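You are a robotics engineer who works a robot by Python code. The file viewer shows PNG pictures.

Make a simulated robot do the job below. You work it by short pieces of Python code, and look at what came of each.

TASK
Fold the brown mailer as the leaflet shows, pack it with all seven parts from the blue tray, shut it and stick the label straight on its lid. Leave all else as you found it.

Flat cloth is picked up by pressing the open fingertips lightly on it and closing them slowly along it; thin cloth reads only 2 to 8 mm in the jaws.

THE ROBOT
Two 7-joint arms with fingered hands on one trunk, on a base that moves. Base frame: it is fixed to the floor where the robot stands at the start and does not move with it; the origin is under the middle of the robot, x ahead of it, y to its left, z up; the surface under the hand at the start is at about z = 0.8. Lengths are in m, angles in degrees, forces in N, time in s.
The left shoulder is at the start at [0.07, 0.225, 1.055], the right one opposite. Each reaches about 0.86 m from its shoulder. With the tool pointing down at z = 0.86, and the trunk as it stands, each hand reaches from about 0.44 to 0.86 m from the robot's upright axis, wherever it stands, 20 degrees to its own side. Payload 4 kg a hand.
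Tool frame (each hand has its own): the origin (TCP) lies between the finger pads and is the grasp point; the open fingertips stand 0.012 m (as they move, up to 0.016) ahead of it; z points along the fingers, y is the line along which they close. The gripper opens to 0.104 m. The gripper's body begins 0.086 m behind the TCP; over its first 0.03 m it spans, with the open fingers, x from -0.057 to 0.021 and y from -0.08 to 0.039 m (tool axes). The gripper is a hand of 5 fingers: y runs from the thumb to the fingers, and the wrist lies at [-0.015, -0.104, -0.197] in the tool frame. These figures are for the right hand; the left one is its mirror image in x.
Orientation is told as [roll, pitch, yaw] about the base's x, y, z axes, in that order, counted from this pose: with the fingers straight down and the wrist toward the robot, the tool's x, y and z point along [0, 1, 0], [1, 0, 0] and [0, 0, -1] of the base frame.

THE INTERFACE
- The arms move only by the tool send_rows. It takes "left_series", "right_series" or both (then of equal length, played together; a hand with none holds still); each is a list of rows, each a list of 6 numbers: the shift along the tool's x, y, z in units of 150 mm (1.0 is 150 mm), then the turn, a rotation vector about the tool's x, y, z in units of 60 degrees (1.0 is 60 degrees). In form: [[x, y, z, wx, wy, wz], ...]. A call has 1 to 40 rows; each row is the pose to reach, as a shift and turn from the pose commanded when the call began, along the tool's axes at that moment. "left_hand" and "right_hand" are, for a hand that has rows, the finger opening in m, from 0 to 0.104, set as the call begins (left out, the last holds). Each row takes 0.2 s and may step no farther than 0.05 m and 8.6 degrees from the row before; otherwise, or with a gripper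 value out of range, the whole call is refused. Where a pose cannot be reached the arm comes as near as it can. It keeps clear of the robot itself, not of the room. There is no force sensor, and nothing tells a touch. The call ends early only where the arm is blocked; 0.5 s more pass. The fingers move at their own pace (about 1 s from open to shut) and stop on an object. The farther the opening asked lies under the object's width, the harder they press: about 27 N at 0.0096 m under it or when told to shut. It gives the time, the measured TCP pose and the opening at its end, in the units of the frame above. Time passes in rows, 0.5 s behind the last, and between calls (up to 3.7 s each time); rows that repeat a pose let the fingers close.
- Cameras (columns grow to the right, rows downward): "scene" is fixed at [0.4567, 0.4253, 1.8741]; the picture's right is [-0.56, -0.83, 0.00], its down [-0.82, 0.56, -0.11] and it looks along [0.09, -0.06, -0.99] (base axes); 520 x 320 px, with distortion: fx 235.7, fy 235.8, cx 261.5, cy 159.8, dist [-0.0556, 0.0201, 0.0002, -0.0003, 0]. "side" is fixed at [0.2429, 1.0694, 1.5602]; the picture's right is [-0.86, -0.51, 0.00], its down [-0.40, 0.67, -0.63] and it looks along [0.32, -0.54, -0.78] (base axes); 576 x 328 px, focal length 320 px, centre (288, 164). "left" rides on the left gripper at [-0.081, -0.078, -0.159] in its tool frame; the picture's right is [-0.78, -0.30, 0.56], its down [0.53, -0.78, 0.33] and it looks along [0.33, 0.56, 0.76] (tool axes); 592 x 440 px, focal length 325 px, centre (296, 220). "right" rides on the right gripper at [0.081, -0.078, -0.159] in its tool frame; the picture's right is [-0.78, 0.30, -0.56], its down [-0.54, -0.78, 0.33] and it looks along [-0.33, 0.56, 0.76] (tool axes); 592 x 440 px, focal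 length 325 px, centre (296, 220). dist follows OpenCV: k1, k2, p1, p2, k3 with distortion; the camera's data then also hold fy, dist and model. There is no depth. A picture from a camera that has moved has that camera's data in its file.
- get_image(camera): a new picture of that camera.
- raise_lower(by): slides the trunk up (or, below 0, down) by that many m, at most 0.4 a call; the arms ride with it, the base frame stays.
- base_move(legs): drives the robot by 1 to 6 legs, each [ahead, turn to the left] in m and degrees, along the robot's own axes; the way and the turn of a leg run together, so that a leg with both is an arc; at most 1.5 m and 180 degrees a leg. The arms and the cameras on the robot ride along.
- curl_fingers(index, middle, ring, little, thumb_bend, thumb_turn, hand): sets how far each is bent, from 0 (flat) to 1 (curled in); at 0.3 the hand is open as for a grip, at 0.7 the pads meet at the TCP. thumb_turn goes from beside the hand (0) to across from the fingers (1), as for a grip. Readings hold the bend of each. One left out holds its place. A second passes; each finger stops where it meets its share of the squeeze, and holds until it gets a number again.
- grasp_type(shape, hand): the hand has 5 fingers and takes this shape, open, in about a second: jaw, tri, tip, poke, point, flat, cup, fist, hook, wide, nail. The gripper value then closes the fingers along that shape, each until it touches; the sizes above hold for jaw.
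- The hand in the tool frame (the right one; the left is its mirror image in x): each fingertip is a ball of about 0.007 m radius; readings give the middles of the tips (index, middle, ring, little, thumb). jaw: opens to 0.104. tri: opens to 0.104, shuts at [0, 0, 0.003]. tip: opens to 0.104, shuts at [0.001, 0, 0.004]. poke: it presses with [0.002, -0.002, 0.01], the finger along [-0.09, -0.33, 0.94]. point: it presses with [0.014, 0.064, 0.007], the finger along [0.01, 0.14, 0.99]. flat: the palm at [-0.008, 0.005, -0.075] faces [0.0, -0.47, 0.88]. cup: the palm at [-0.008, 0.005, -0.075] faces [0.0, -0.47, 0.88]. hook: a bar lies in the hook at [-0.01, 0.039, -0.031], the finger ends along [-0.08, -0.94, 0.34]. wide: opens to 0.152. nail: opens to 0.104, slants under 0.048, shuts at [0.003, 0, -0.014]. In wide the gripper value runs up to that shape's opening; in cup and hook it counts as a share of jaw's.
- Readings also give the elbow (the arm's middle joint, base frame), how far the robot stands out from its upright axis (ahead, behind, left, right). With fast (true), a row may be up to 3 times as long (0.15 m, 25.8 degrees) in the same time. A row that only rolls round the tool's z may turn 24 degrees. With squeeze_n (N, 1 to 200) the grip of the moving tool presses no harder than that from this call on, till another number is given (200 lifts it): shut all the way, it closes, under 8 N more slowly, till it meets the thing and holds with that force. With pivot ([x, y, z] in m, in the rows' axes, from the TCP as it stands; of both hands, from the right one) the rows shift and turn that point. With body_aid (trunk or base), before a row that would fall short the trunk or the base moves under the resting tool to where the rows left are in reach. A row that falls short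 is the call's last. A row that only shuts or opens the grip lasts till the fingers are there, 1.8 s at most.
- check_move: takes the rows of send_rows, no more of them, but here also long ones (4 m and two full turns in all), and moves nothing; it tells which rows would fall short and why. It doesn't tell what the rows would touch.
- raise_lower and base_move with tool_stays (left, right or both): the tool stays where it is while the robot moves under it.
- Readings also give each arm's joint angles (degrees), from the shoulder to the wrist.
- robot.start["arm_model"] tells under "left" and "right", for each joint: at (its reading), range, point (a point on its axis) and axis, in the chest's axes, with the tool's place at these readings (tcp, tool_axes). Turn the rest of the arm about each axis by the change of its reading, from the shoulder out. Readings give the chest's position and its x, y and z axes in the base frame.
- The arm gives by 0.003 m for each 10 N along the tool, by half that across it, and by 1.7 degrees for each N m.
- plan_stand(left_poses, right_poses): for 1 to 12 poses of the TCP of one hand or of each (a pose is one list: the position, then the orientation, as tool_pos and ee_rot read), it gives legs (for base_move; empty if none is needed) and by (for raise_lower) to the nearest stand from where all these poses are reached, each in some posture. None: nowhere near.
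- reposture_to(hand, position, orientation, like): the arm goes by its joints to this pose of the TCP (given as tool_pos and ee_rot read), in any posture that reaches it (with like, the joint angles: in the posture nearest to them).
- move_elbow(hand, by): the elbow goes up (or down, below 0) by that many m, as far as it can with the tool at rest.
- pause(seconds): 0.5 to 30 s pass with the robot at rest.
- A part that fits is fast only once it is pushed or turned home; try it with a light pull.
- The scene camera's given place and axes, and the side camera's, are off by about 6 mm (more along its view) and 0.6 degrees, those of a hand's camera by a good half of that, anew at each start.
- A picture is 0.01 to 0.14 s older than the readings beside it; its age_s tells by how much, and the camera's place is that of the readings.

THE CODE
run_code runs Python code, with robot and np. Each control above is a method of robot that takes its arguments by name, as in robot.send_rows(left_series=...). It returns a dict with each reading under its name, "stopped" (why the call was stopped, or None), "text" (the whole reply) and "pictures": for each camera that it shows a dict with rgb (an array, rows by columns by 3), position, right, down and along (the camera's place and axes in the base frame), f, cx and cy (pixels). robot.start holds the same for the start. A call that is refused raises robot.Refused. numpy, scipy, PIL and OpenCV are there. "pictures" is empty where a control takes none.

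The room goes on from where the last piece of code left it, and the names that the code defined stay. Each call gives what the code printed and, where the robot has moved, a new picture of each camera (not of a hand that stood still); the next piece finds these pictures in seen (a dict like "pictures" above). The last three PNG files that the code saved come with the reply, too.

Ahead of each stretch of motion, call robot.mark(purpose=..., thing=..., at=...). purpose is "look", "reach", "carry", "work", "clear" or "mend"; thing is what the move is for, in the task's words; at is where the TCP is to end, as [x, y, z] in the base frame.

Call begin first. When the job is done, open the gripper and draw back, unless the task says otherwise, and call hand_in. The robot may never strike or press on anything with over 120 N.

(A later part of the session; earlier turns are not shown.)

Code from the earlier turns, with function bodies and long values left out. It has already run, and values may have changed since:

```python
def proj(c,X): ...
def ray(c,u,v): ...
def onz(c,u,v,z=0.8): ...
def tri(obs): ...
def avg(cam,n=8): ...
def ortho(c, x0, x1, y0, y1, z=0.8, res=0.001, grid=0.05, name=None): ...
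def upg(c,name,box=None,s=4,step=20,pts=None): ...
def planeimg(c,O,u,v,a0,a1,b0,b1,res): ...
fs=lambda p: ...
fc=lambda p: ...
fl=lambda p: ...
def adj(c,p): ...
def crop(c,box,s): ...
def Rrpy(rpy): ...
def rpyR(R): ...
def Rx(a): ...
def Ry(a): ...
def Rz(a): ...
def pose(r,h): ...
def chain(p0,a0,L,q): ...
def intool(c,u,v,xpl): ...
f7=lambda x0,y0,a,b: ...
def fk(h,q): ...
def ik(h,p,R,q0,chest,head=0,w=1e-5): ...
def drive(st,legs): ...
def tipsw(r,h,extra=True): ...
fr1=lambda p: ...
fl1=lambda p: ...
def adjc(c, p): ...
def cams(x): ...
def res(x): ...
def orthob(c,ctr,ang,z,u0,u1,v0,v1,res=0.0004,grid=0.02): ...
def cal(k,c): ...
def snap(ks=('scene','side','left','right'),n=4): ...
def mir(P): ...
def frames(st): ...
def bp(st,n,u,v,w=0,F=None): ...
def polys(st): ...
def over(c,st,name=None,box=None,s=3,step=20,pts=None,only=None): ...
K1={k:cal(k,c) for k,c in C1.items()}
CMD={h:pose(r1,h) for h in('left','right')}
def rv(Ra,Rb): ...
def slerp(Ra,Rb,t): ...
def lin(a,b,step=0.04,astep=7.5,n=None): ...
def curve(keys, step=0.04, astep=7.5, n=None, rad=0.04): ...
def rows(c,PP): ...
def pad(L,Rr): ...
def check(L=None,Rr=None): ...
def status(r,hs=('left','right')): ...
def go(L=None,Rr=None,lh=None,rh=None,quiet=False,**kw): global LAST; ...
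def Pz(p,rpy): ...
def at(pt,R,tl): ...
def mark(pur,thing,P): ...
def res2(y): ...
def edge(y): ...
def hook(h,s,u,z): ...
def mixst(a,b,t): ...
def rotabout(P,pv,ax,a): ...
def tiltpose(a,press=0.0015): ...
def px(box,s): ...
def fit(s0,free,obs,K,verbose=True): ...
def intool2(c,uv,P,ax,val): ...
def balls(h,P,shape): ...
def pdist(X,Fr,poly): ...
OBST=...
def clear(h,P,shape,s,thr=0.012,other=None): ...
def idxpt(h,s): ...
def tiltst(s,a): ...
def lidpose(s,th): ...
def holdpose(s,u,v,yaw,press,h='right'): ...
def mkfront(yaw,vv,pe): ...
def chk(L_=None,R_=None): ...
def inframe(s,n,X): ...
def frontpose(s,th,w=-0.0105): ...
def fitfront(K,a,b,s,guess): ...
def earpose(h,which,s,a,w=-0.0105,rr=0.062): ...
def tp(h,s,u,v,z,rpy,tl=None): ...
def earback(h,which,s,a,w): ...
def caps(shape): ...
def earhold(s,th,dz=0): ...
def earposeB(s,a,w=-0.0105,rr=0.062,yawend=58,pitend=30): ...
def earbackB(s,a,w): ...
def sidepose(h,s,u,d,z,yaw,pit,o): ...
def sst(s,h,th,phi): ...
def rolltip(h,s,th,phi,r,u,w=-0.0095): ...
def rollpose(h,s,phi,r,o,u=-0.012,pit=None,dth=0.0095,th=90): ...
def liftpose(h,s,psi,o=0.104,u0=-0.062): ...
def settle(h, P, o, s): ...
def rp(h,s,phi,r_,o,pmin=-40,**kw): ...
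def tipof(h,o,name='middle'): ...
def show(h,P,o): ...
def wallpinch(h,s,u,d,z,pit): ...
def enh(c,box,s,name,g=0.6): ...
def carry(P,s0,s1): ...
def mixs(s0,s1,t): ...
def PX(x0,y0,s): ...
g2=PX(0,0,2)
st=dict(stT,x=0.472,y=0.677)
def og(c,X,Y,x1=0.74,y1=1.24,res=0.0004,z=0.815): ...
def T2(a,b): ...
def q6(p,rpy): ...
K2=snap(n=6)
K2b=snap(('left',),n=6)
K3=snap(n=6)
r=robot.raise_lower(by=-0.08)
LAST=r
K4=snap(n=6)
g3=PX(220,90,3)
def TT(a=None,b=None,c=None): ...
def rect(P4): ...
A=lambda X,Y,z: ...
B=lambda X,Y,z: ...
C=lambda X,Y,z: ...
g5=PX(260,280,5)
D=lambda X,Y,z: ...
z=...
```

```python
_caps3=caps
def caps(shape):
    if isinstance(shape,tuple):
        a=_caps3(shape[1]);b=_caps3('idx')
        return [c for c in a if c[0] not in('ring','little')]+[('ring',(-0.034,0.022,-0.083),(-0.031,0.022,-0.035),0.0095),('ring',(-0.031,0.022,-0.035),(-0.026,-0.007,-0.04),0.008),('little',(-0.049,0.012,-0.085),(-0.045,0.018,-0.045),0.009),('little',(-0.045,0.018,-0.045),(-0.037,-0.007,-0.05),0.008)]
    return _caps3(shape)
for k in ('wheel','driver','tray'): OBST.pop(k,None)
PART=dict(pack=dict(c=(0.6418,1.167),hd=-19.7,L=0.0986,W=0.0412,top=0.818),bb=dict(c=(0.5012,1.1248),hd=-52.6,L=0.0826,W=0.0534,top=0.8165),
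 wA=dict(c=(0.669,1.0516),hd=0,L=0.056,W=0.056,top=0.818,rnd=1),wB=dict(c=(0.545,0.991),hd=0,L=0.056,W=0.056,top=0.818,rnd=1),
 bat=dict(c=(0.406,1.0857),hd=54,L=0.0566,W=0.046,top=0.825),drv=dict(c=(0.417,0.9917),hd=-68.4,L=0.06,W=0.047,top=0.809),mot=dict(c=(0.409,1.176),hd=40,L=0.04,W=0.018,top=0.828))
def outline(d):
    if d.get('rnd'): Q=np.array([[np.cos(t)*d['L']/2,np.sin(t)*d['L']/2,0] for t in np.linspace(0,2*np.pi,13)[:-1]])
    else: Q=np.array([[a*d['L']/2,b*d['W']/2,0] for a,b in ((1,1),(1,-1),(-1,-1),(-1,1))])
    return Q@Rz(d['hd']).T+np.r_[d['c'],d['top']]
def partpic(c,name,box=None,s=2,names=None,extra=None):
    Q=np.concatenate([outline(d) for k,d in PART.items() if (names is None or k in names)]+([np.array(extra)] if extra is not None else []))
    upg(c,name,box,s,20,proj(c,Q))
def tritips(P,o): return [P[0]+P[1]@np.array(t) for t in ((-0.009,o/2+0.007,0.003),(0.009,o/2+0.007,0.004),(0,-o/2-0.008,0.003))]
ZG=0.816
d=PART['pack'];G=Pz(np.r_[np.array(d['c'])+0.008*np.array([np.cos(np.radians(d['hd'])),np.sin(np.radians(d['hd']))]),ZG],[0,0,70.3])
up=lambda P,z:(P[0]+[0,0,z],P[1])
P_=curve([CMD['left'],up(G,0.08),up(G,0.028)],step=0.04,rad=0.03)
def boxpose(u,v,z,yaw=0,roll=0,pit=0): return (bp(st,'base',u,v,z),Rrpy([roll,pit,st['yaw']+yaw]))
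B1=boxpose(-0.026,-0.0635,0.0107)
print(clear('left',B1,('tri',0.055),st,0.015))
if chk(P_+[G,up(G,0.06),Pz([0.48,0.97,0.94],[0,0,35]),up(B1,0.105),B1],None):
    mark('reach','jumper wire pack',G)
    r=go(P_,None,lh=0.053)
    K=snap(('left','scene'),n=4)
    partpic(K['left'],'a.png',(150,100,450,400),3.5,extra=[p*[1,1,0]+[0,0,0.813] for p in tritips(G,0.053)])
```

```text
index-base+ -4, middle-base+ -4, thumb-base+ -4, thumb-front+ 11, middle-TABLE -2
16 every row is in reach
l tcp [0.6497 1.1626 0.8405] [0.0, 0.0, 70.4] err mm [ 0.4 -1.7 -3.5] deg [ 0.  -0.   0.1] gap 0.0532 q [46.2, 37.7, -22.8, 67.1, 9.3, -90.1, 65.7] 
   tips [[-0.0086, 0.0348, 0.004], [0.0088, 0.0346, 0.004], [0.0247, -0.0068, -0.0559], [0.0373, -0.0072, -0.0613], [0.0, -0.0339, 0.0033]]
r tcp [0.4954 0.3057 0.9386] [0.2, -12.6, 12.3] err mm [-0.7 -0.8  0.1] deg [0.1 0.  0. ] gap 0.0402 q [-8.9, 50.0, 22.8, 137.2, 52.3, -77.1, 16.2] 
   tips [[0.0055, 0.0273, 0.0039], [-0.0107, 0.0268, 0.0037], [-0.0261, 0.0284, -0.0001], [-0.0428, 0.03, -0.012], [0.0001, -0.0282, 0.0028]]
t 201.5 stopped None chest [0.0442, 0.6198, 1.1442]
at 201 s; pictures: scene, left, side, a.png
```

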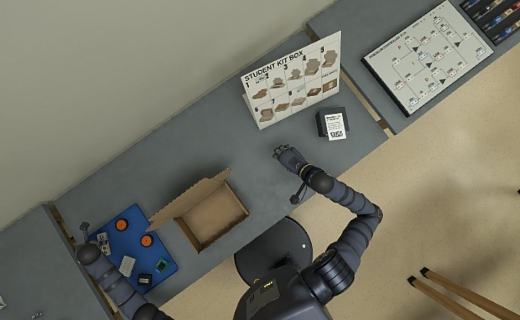

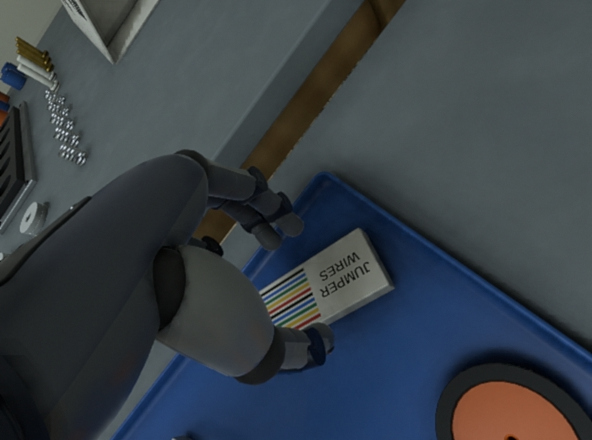

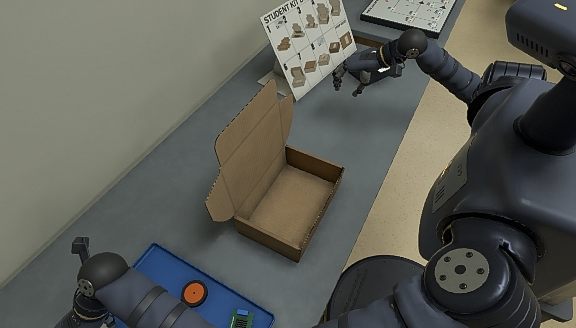

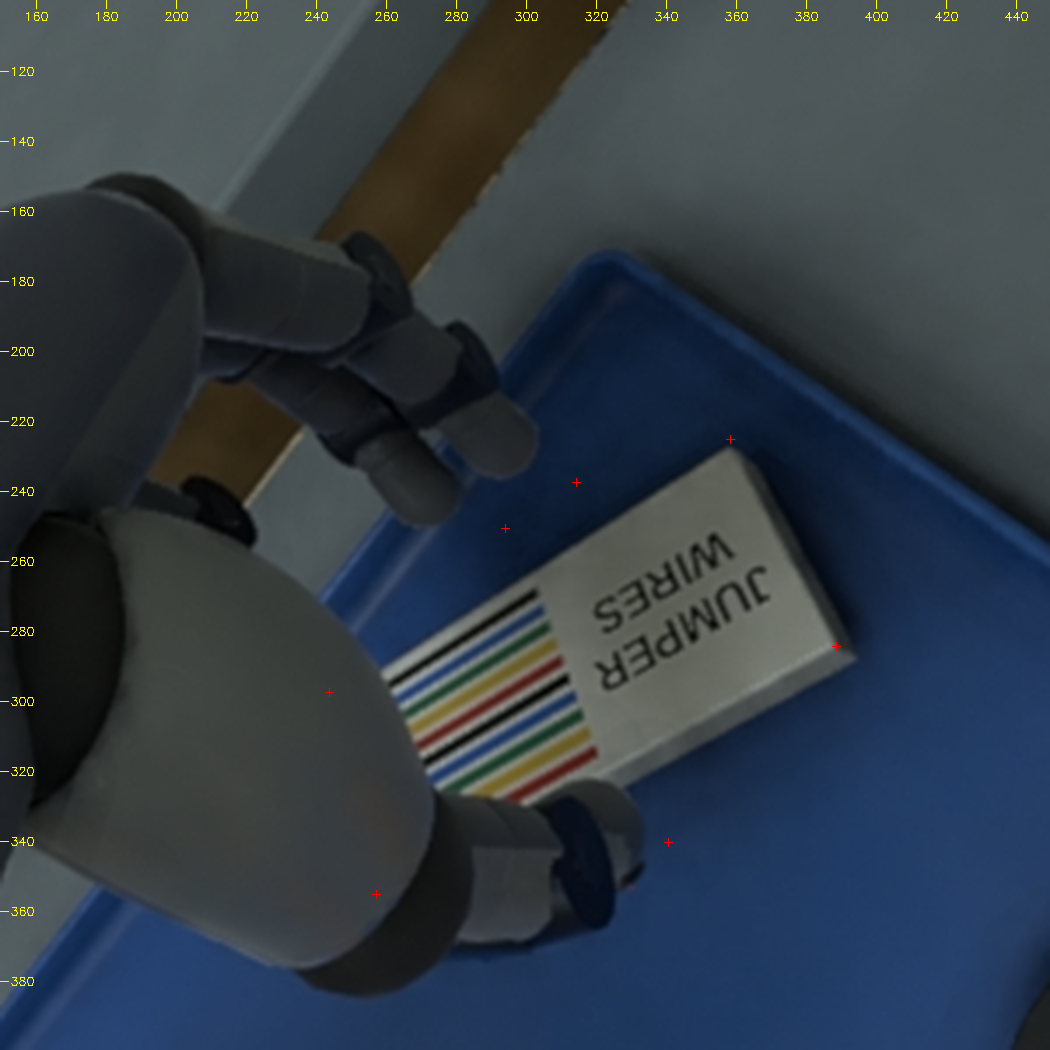

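```python
g35=PX(150,100,3.5)
print(tri([(K['left'],*g35(730,446)),(K4['left'],*g2(482,496)),(K3['left'],*g2(555,526))]),tri([(K['left'],*g35(838,643)),(K4['left'],*g2(532,484)),(K3['left'],*g2(601,516))]),tri([(K['left'],*g35(856,658)),(K4['left'],*g2(543,489)),(K3['left'],*g2(609,519))]))
def err(h='left'): return pose(LAST,h)[0]-CMD[h][0]
def st1(r,h='left'):
    p,R=pose(r,h);print('t',r['time_s'],'tcp',p,r[h+'_ee_rot'],'err',((p-CMD[h][0])*1000).round(1),'gap',r[h+'_finger_gap'],'tips',np.array(r[h+'_fingertips'])[[0,1,4]].tolist())
Gc=(G[0]-err(),G[1])
r=go(lin(CMD['left'],Gc,n=2),None,quiet=True);st1(r)
if pose(r,'left')[0][2]<0.8195:
    r=go([Gc],None,lh=0.0,squeeze_n=10,quiet=True);st1(r)
```

```text
(array([0.69436784, 1.16733734, 0.82083787]), [0.0001, 0.0009, 0.0009]) (array([0.68184096, 1.13112572, 0.81803794]), [0.0001, 0.0011, 0.0012]) (array([0.68119754, 1.13055649, 0.80842476]), [0.0003, 0.0014, 0.0016])
t 202.3 tcp [0.6496 1.1646 0.8168] [0.0, 0.1, 70.3] err [ 0.6 -1.4 -2.7] gap 0.0532 tips [[-0.0086, 0.0348, 0.004], [0.0088, 0.0346, 0.004], [0.0, -0.0339, 0.0033]]
t 204.0 tcp [0.6496 1.1647 0.8172] [0.0, 0.0, 70.3] err [ 0.6 -1.3 -2.3] gap 0.0347 tips [[-0.0076, 0.0234, 0.0044], [0.0093, 0.0239, 0.0039], [0.0, -0.0255, 0.0033]]
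at 204 s; pictures: scene, left, side
```

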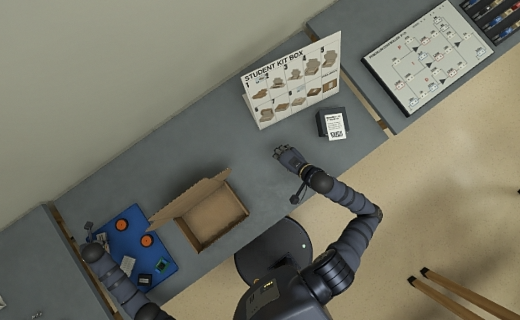

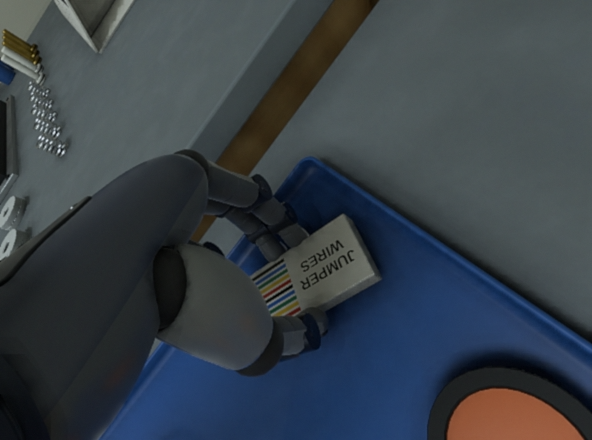

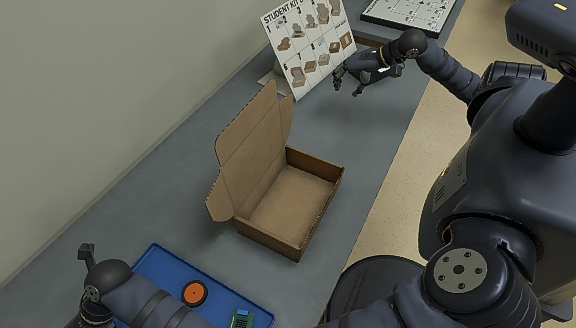

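```python
OFF=np.array([0.0,0.001,0.002])
def cm(P): return (P[0]+OFF,P[1])
B1=cm(boxpose(-0.026,-0.0635,0.0115))
path=curve([CMD['left'],up(CMD['left'],0.06),Pz([0.48,0.97,0.935],[0,0,30]),up(B1,0.112),up(B1,0.02)],step=0.045,rad=0.04)+[up(B1,0.006),B1]
for P in path[8:]: print(P[0].round(3),clear('left',P,('tri',0.04),st,0.012))
mark('carry','jumper wire pack',B1)
if chk(path,None):
    r=go(path[:3],None,quiet=True);st1(r)
    K=snap(('left',),n=2);upg(K['left'],'a.png',(150,100,450,400),3)
    if r['left_finger_gap']>0.03:
        r=go(path[3:],None,quiet=True);st1(r)
```

```text
[0.473 0.887 0.934] 
[0.469 0.843 0.933] 
[0.465 0.799 0.933] 
[0.462 0.755 0.932] 
[0.458 0.712 0.932] 
[0.454 0.668 0.931] 
[0.45  0.626 0.923] 
[0.449 0.613 0.882] 
[0.449 0.613 0.838] 
[0.449 0.613 0.824] index-base+ 5, middle-base+ 5, thumb-base+ 5, middle-TABLE 7
[0.449 0.613 0.818] index-base+ -1, middle-base+ -1, thumb-base+ -1, middle-TABLE 1
19 every row is in reach
t 205.3 tcp [0.5975 1.1056 0.8975] [0.2, 0.1, 57.9] err [0.8 0.2 0.8] gap 0.0349 tips [[-0.0076, 0.0234, 0.0044], [0.0093, 0.0239, 0.0039], [0.0, -0.0255, 0.0033]]
t 208.9 tcp [0.4498 0.6117 0.8179] [0.0, 0.3, 2.9] err [ 0.4 -1.5 -0.6] gap 0.0349 tips [[-0.0076, 0.0234, 0.0044], [0.0093, 0.0239, 0.0039], [0.0, -0.0255, 0.0033]]
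at 209 s; pictures: scene, left, side, a.png
```

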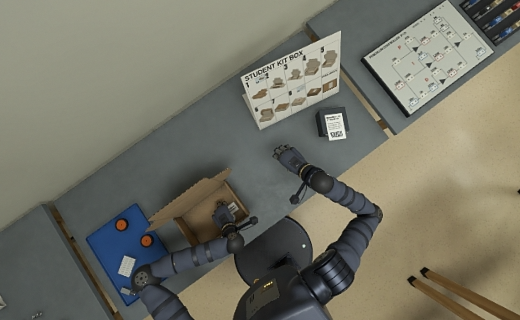

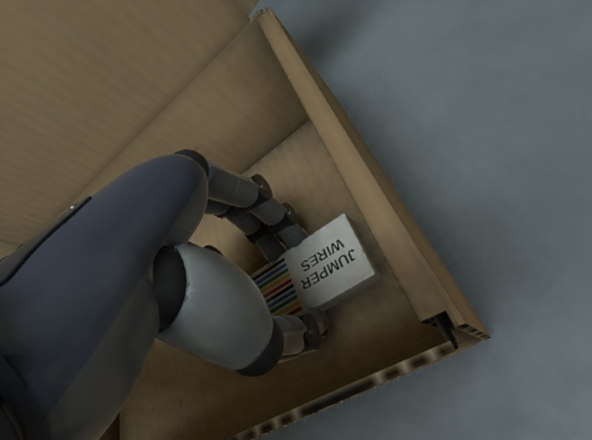

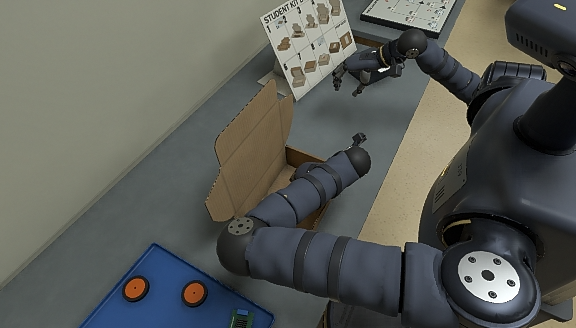

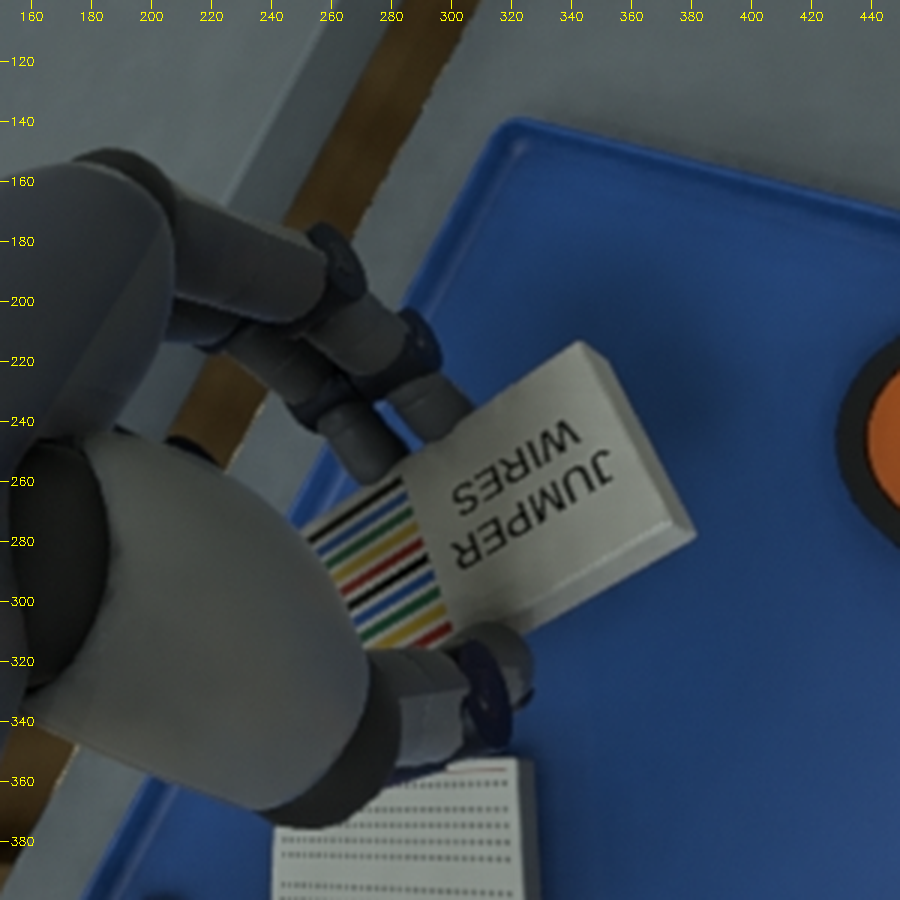

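```python
print(LAST['left_elbow'])
def release(o,thing):
    mark('clear',thing,up(CMD['left'],0.11))
    r=go([CMD['left']],None,lh=o,quiet=True);st1(r);return r
def reachpart(G,o,thing,via=None,zs=0.93,stop=0.0):
    c=CMD['left'];Gc=cm(up(G,stop))
    a=(np.r_[c[0][:2],zs],c[1]);v=(np.array([0.47,0.93,zs+0.005]),slerp(c[1],G[1],0.65)) if via is None else via
    path=curve([c,a,v,up(cm(G),0.075),up(Gc,0.012)],step=0.045,rad=0.04)+[Gc]
    w=[x for x in (clear('left',P,('tri',o),st,0.006) for P in path[1:-1]) if x]
    if w: print(w)
    assert chk(path,None)
    mark('reach',thing,G)
    r=go(path,None,lh=o,quiet=True);st1(r);return r
def fixpose(G,tol=0.0013):
    e=G[0]-pose(LAST,'left')[0]
    if abs(e[2])>tol or np.linalg.norm(e[:2])>0.003:
        r=go([(CMD['left'][0]+e,CMD['left'][1])],None,quiet=True);st1(r)
def close(n=10):
    r=go([CMD['left']],None,lh=0.0,squeeze_n=n,quiet=True);st1(r);return r
def carrypart(Bp,thing,o,zs=0.93):
    c=CMD['left'];Bc=cm(Bp)
    path=curve([c,up(c,0.06),(np.array([0.47,0.93,zs+0.005]),slerp(c[1],Bp[1],0.6)),(np.r_[Bc[0][:2],zs],Bc[1]),up(Bc,0.022)],step=0.045,rad=0.04)+[up(Bc,0.006),Bc]
    w=[x for x in (clear('left',P,('tri',o),st,0.006) for P in path[1:-2]) if x]
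    if w: print(w)
    assert chk(path,None)
    mark('carry',thing,Bp)
    r=go(path,None,quiet=True);st1(r);return r
release(0.054,'jumper wire pack')
G=Pz(np.r_[PART['bb']['c'],0.8168],[0,0,37.4])
reachpart(G,0.068,'breadboard')
K=snap(('left','side'),n=3)
partpic(K['left'],'a.png',(150,100,450,400),3.5,names=['bb'])
over(K['side'],st,'b.png',(220,130,360,280),6)
```

```text
[0.4175, 0.9184, 1.0701]
t 210.4 tcp [0.4495 0.6116 0.818 ] [0.0, 0.4, 2.9] err [ 0.1 -1.6 -0.5] gap 0.0541 tips [[-0.0091, 0.0338, 0.0037], [0.0092, 0.0347, 0.0039], [-0.0004, -0.0351, 0.0027]]
16 every row is in reach
t 214.1 tcp [0.5014 1.125  0.8165] [-0.3, -0.1, 37.3] err [ 0.2 -0.8 -2.3] gap 0.0689 tips [[-0.0097, 0.0405, 0.0046], [0.0087, 0.0409, 0.0043], [0.0003, -0.0425, 0.0028]]
at 214 s; pictures: scene, left, side, a.png, b.png
```

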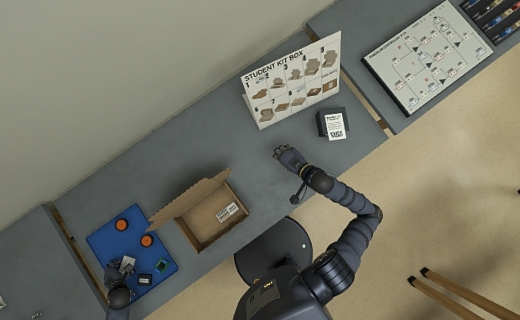

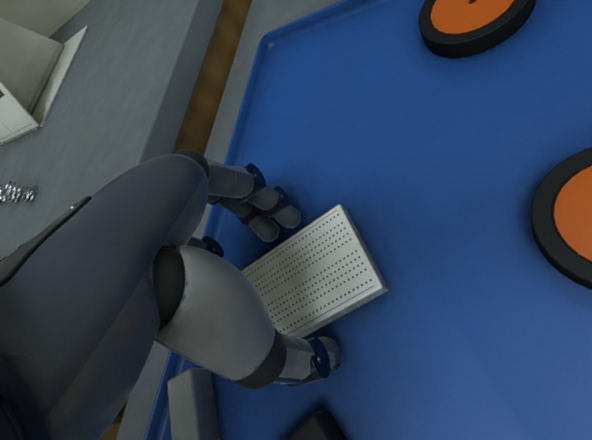

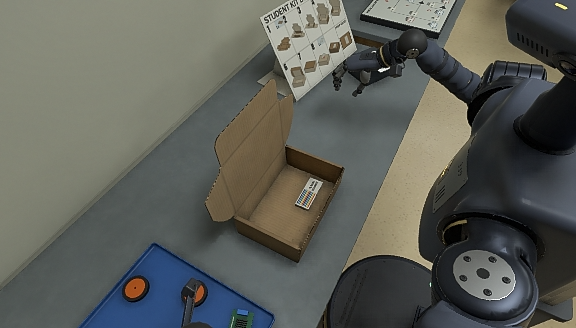

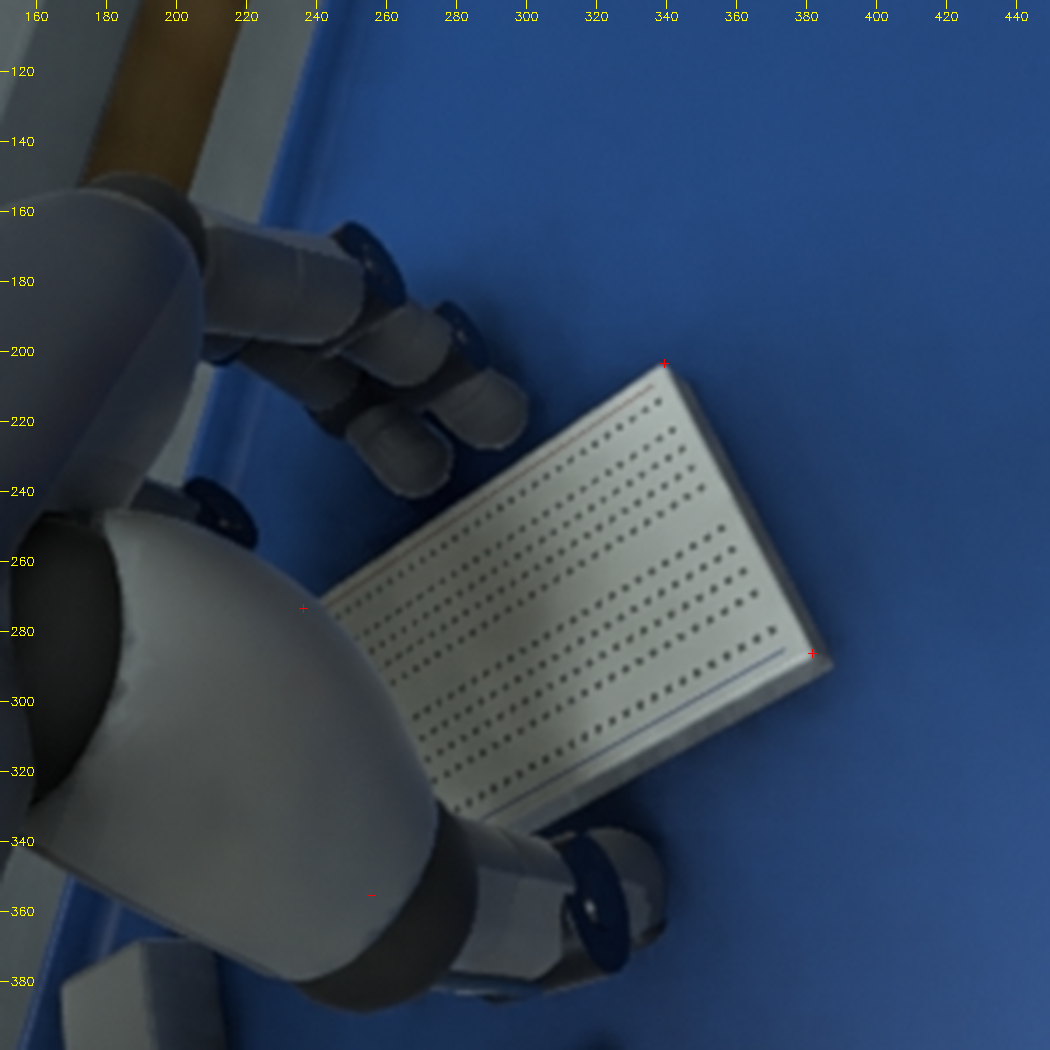

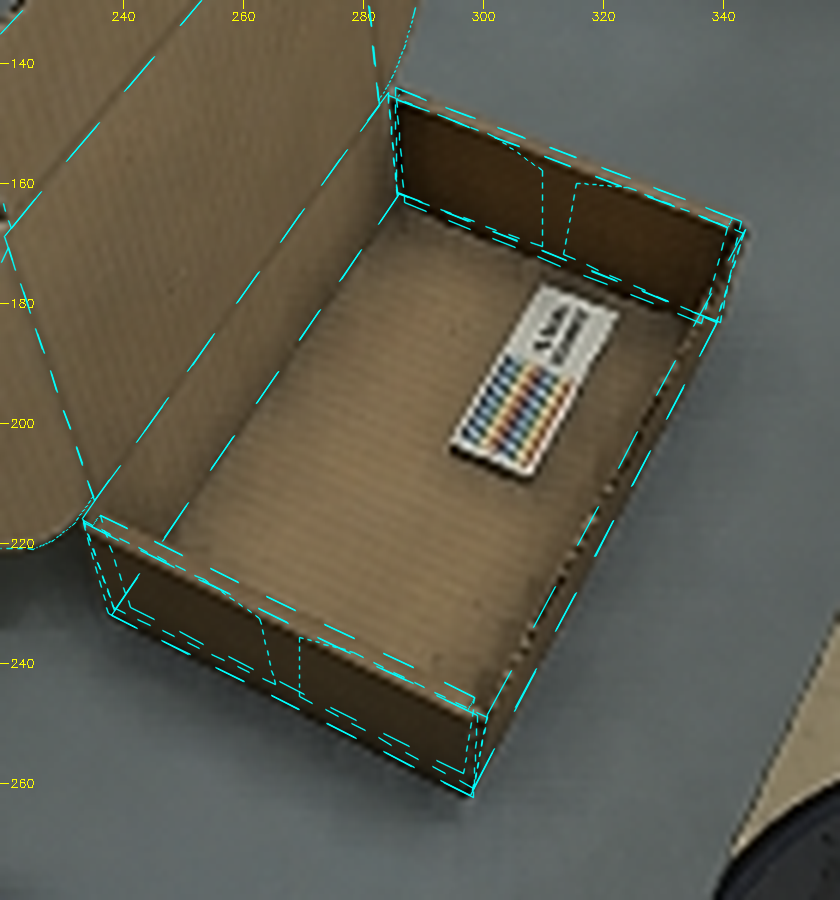

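```python
r=close()
assert r['left_finger_gap']>0.044
r=carrypart(boxpose(-0.01,0.055,0.0105),'breadboard',0.055)
assert r['left_finger_gap']>0.044
K=snap(('left',),n=2);upg(K['left'],'a.png',None,1.5)
release(0.068,'breadboard')
G=Pz(np.r_[PART['wA']['c'],0.8175],[0,0,60])
print([p.round(4) for p in tritips(G,0.07)])
reachpart(G,0.07,'far wheel')
K=snap(('left','side'),n=3)
partpic(K['left'],'b.png',(150,100,450,400),3,names=['wA'])
over(K['side'],None,'c.png',(220,130,360,280),6)
```

```text
t 215.0 tcp [0.5016 1.1249 0.8164] [-0.3, -0.1, 37.3] err [ 0.4 -0.9 -2.4] gap 0.0519 tips [[-0.0096, 0.0305, 0.0036], [0.0093, 0.032, 0.0035], [-0.0002, -0.035, 0.0037]]
14 every row is in reach
t 218.2 tcp [0.4583 0.7321 0.8169] [-0.1, 0.4, 3.0] err [-0.8 -0.3 -0.6] gap 0.0481 tips [[-0.0096, 0.0305, 0.0036], [0.0078, 0.0311, 0.0037], [-0.0016, -0.0322, 0.0028]]
t 219.7 tcp [0.4582 0.7322 0.8174] [-0.1, 0.4, 3.0] err [-0.9 -0.2 -0.1] gap 0.0683 tips [[-0.0093, 0.041, 0.0036], [0.009, 0.0419, 0.0042], [-0.0001, -0.0419, 0.0022]]
[array([0.6978, 1.0835, 0.8145]), array([0.6822, 1.0925, 0.8135]), array([0.6475, 1.0144, 0.8145])]
15 every row is in reach
t 223.2 tcp [0.6679 1.0509 0.8215] [-0.1, -0.1, 60.0] err [-1.1 -1.7  2. ] gap 0.0702 tips [[-0.0088, 0.0426, 0.0044], [0.009, 0.0419, 0.0042], [0.0004, -0.0426, 0.0028]]
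at 223 s; pictures: scene, left, side, a.png, b.png, c.png
```

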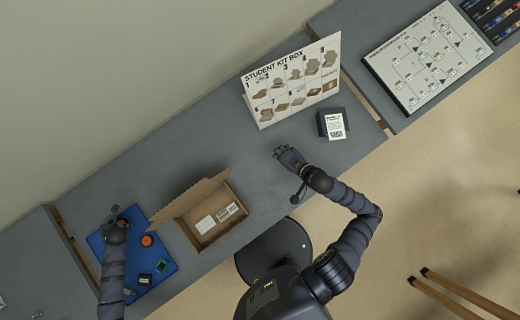

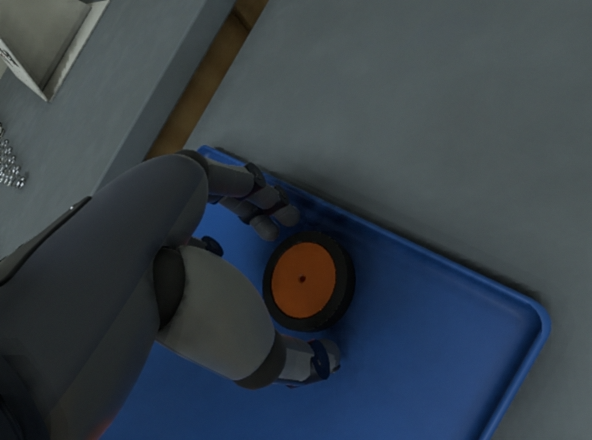

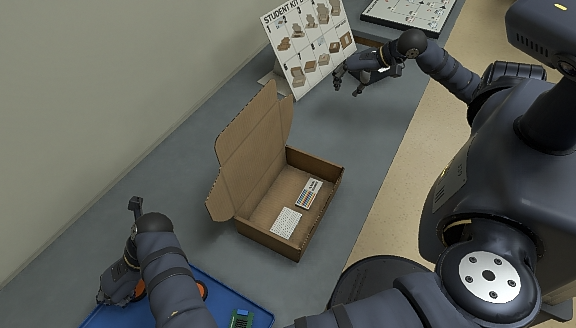

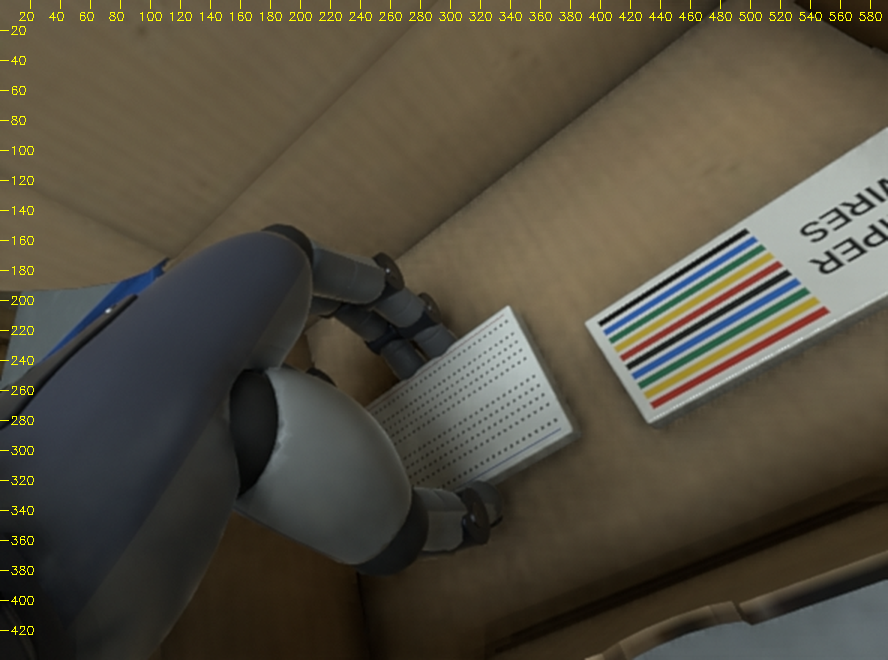

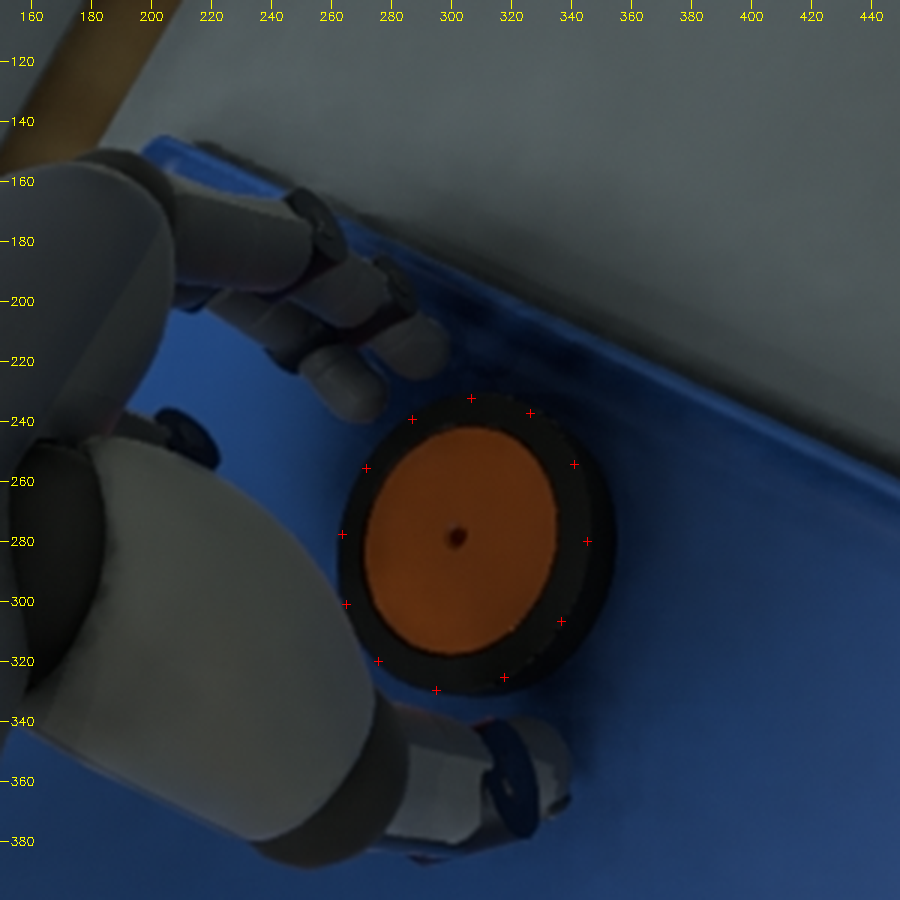

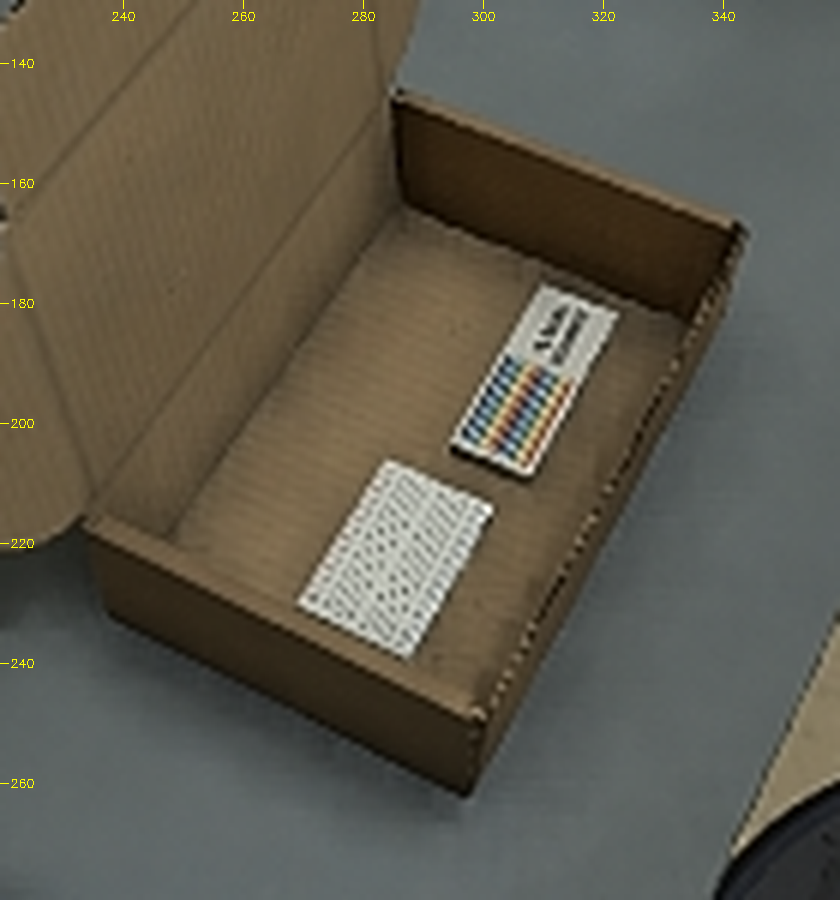

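```python
g3b=PX(150,100,3)
hub,e=tri([(K['left'],*g3b(457,537)),(K4['left'],*g2(643,430)),(K3['left'],*g2(702,471)),(K2b['left'],*g3(271,223))]);print(hub,e)
G=Pz([hub[0],hub[1],0.818],[0,0,60])
fixpose(G)
r=close()
zg=pose(r,'left')[0][2]-0.806
assert r['left_finger_gap']>0.045
r=carrypart(boxpose(-0.008,0.055,0.0105+zg-0.0005),'far wheel',0.057)
K=snap(('left',),n=2);upg(K['left'],'a.png',None,1.5)
```

```text
[0.66937987 1.05184991 0.81721856] [0.0001, 0.0015, 0.0015, 0.0002]
t 223.8 tcp [0.668  1.052  0.8162] [-0.1, -0.1, 60.0] err [-2.5 -1.5  0.2] gap 0.0702 tips [[-0.0088, 0.0426, 0.0044], [0.009, 0.0419, 0.0042], [0.0004, -0.0426, 0.0028]]
t 225.3 tcp [0.6678 1.0523 0.8163] [-0.1, -0.1, 60.0] err [-2.7 -1.2  0.3] gap 0.0504 tips [[-0.0089, 0.032, 0.0034], [0.0084, 0.0306, 0.0036], [-0.0001, -0.0352, 0.0029]]
15 every row is in reach
t 228.7 tcp [0.4619 0.7296 0.8266] [0.1, 0.0, 3.1] err [ 0.8 -2.9 -0.7] gap 0.0499 tips [[-0.0089, 0.032, 0.0034], [0.0083, 0.0318, 0.0043], [-0.0012, -0.0346, 0.0035]]
at 229 s; pictures: scene, left, side, a.png
```

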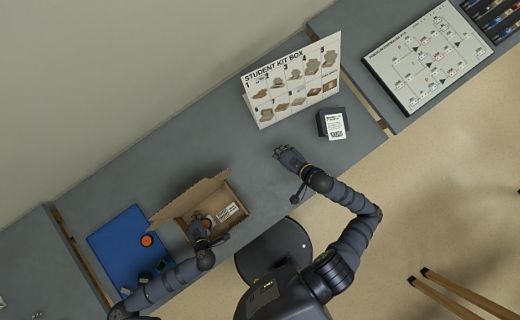

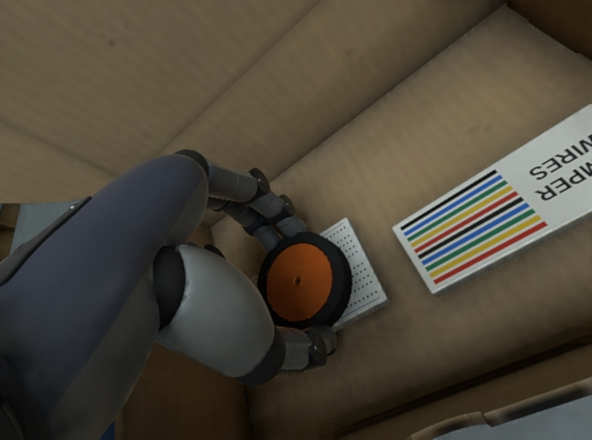

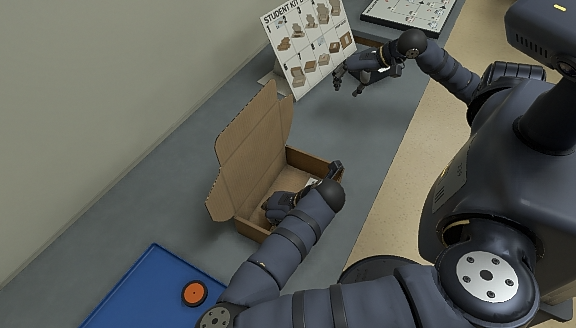

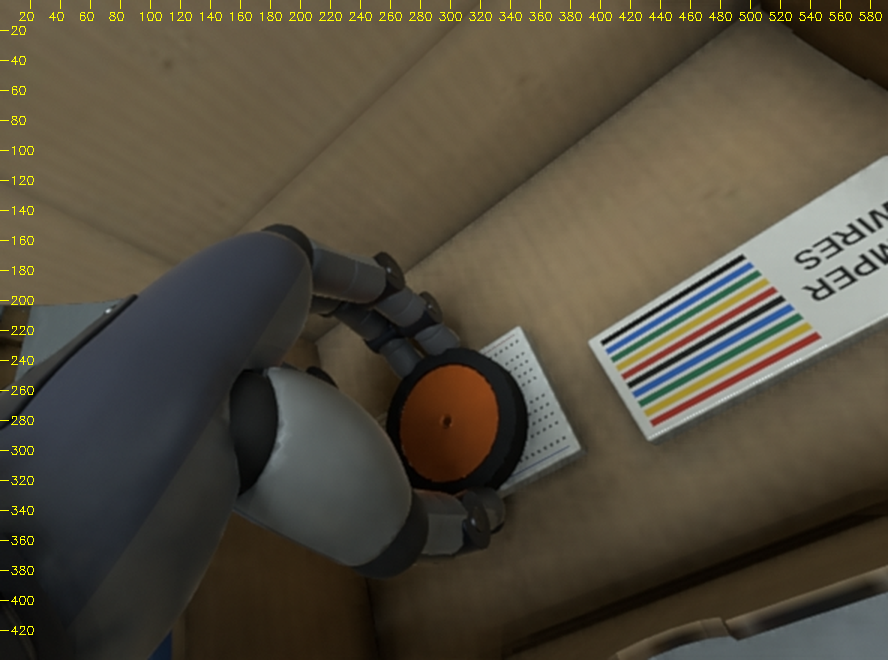

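```python
release(0.07,'far wheel')
G=Pz([0.5452,0.991,0.817],[0,0,8])
OFF=np.array([0.0,0.0012,0.0005])
reachpart(G,0.07,'second wheel',via=(np.array([0.47,0.92,0.93]),G[1]))
K=snap(('left','side'),n=3)
partpic(K['left'],'a.png',(150,100,450,400),3,names=['wB'])
over(K['side'],None,'b.png',(220,130,360,280),6)
fixpose(G,0.0015)
```

```text
t 230.2 tcp [0.4617 0.7296 0.8268] [0.1, 0.1, 3.1] err [ 0.6 -2.9 -0.5] gap 0.0718 tips [[-0.0087, 0.0415, 0.004], [0.0082, 0.0419, 0.0037], [-0.0004, -0.0424, 0.003]]
11 every row is in reach
t 232.9 tcp [0.5425 0.9924 0.8163] [-0.1, 0.0, 7.9] err [-2.7  0.2 -1.2] gap 0.0722 tips [[-0.0087, 0.0415, 0.004], [0.0082, 0.0419, 0.0037], [-0.0004, -0.0424, 0.003]]
t 233.5 tcp [0.5468 0.9913 0.816 ] [0.0, 0.0, 7.9] err [-1.1  0.5 -2.2] gap 0.0718 tips [[-0.0087, 0.0415, 0.004], [0.0087, 0.042, 0.0044], [-0.0004, -0.0424, 0.003]]
at 234 s; pictures: scene, left, side, a.png, b.png
```

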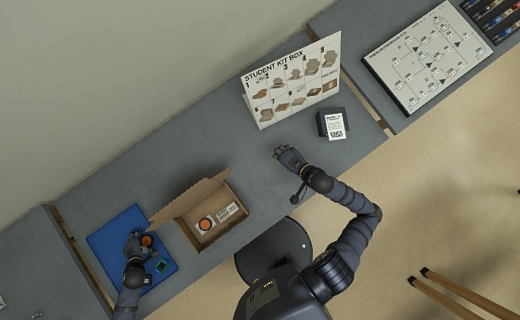

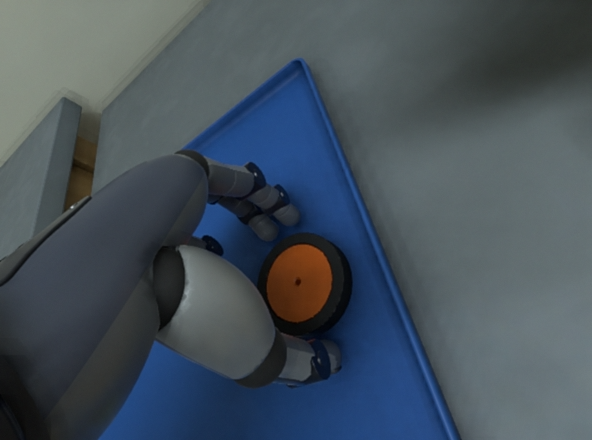

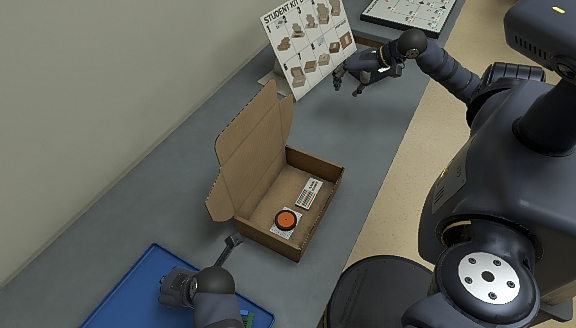

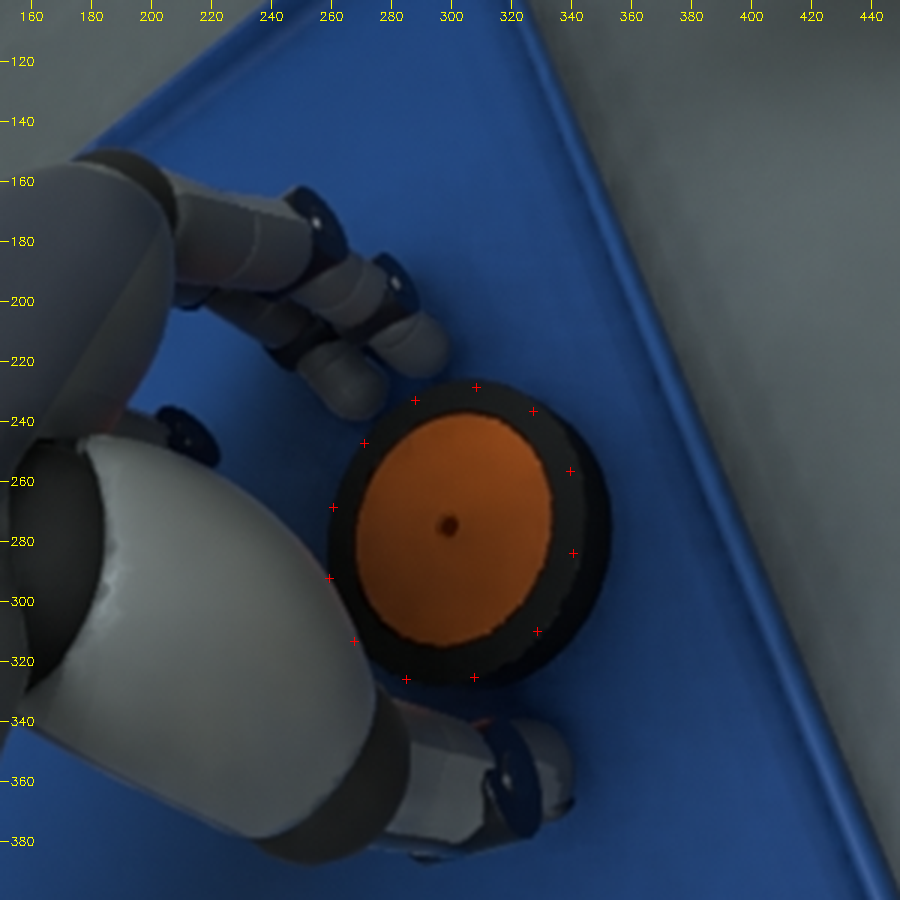

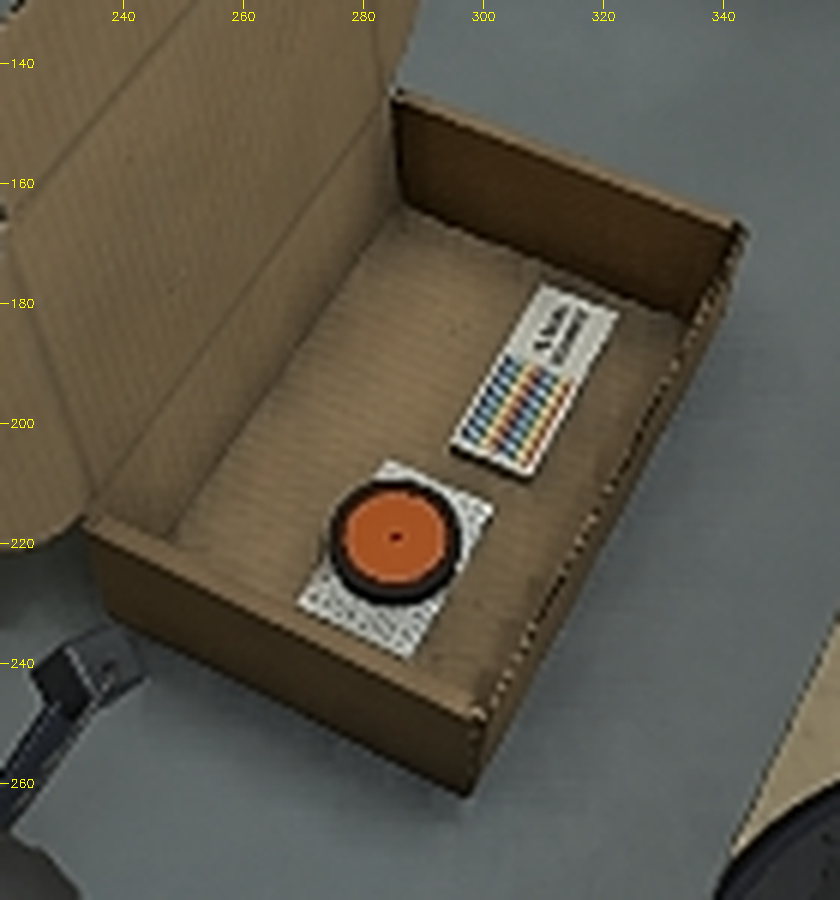

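```python
r=close()
zg=pose(r,'left')[0][2]-0.806
assert r['left_finger_gap']>0.045
OFF=np.array([0.0,0.002,0.0005])
c=CMD['left'];Bp=boxpose(-0.007,0.053,0.0105+0.013+zg);Bc=cm(Bp)
path=curve([c,up(c,0.07),(np.array([0.475,0.9,0.93]),Bp[1]),(np.r_[Bc[0][:2],0.928],Bc[1]),up(Bc,0.02)],step=0.045,rad=0.04)+[up(Bc,0.006),Bc]
print([x for x in (clear('left',P,('tri',0.057),st,0.006) for P in path) if x])
mark('carry','second wheel',Bp)
r=go(path,None,quiet=True);st1(r)
K=snap(('left',),n=2);upg(K['left'],'a.png',None,1.5)
assert r['left_finger_gap']>0.045
release(0.07,'second wheel')
K=snap(('left',),n=2);upg(K['left'],'b.png',None,1.5)
OFF=np.array([0.0,0.001,0.001])
G=Pz([0.406,1.0857,0.8205],[0,0,-36])
c=CMD['left'];Gc=cm(G)
path=curve([c,(np.r_[c[0][:2],0.925],c[1]),(np.array([0.43,0.93,0.925]),slerp(c[1],G[1],0.6)),up(Gc,0.075),up(Gc,0.012)],step=0.045,rad=0.04)+[Gc]
print([x for x in (clear('left',P,('tri',0.062),st,0.006) for P in path) if x])
assert chk(path,None)
mark('reach','battery holder',G)
r=go(path,None,lh=0.062,quiet=True);st1(r)
K=snap(('left','side'),n=3);Kbat=K
partpic(K['left'],'c.png',None,2,names=['bat','drv','mot'])
```

```text
t 234.8 tcp [0.5469 0.9911 0.8162] [0.0, 0.0, 7.9] err [-1.   0.3 -2. ] gap 0.0519 tips [[-0.0097, 0.0303, 0.0033], [0.0087, 0.0297, 0.0046], [0.0005, -0.0382, 0.0025]]
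[]
t 237.7 tcp [0.4635 0.7298 0.838 ] [0.0, 0.2, 2.7] err [ 1.3 -1.8 -1.2] gap 0.0492 tips [[-0.0097, 0.0303, 0.0033], [0.0087, 0.0289, 0.0032], [0.0007, -0.0371, 0.0031]]
t 239.2 tcp [0.4636 0.7296 0.8384] [0.0, 0.2, 2.7] err [ 1.4 -2.  -0.8] gap 0.0697 tips [[-0.0083, 0.0408, 0.003], [0.0089, 0.0416, 0.0043], [0.0002, -0.0426, 0.0031]]
['middle-TABLE 4']
12 every row is in reach
t 242.1 tcp [0.406  1.0854 0.822 ] [-0.4, -0.1, -35.8] err [ 0.  -1.3  0.5] gap 0.0619 tips [[-0.0091, 0.0368, 0.0047], [0.0091, 0.0379, 0.0036], [0.0, -0.0376, 0.0025]]
at 242 s; pictures: scene, left, side, a.png, b.png, c.png
```

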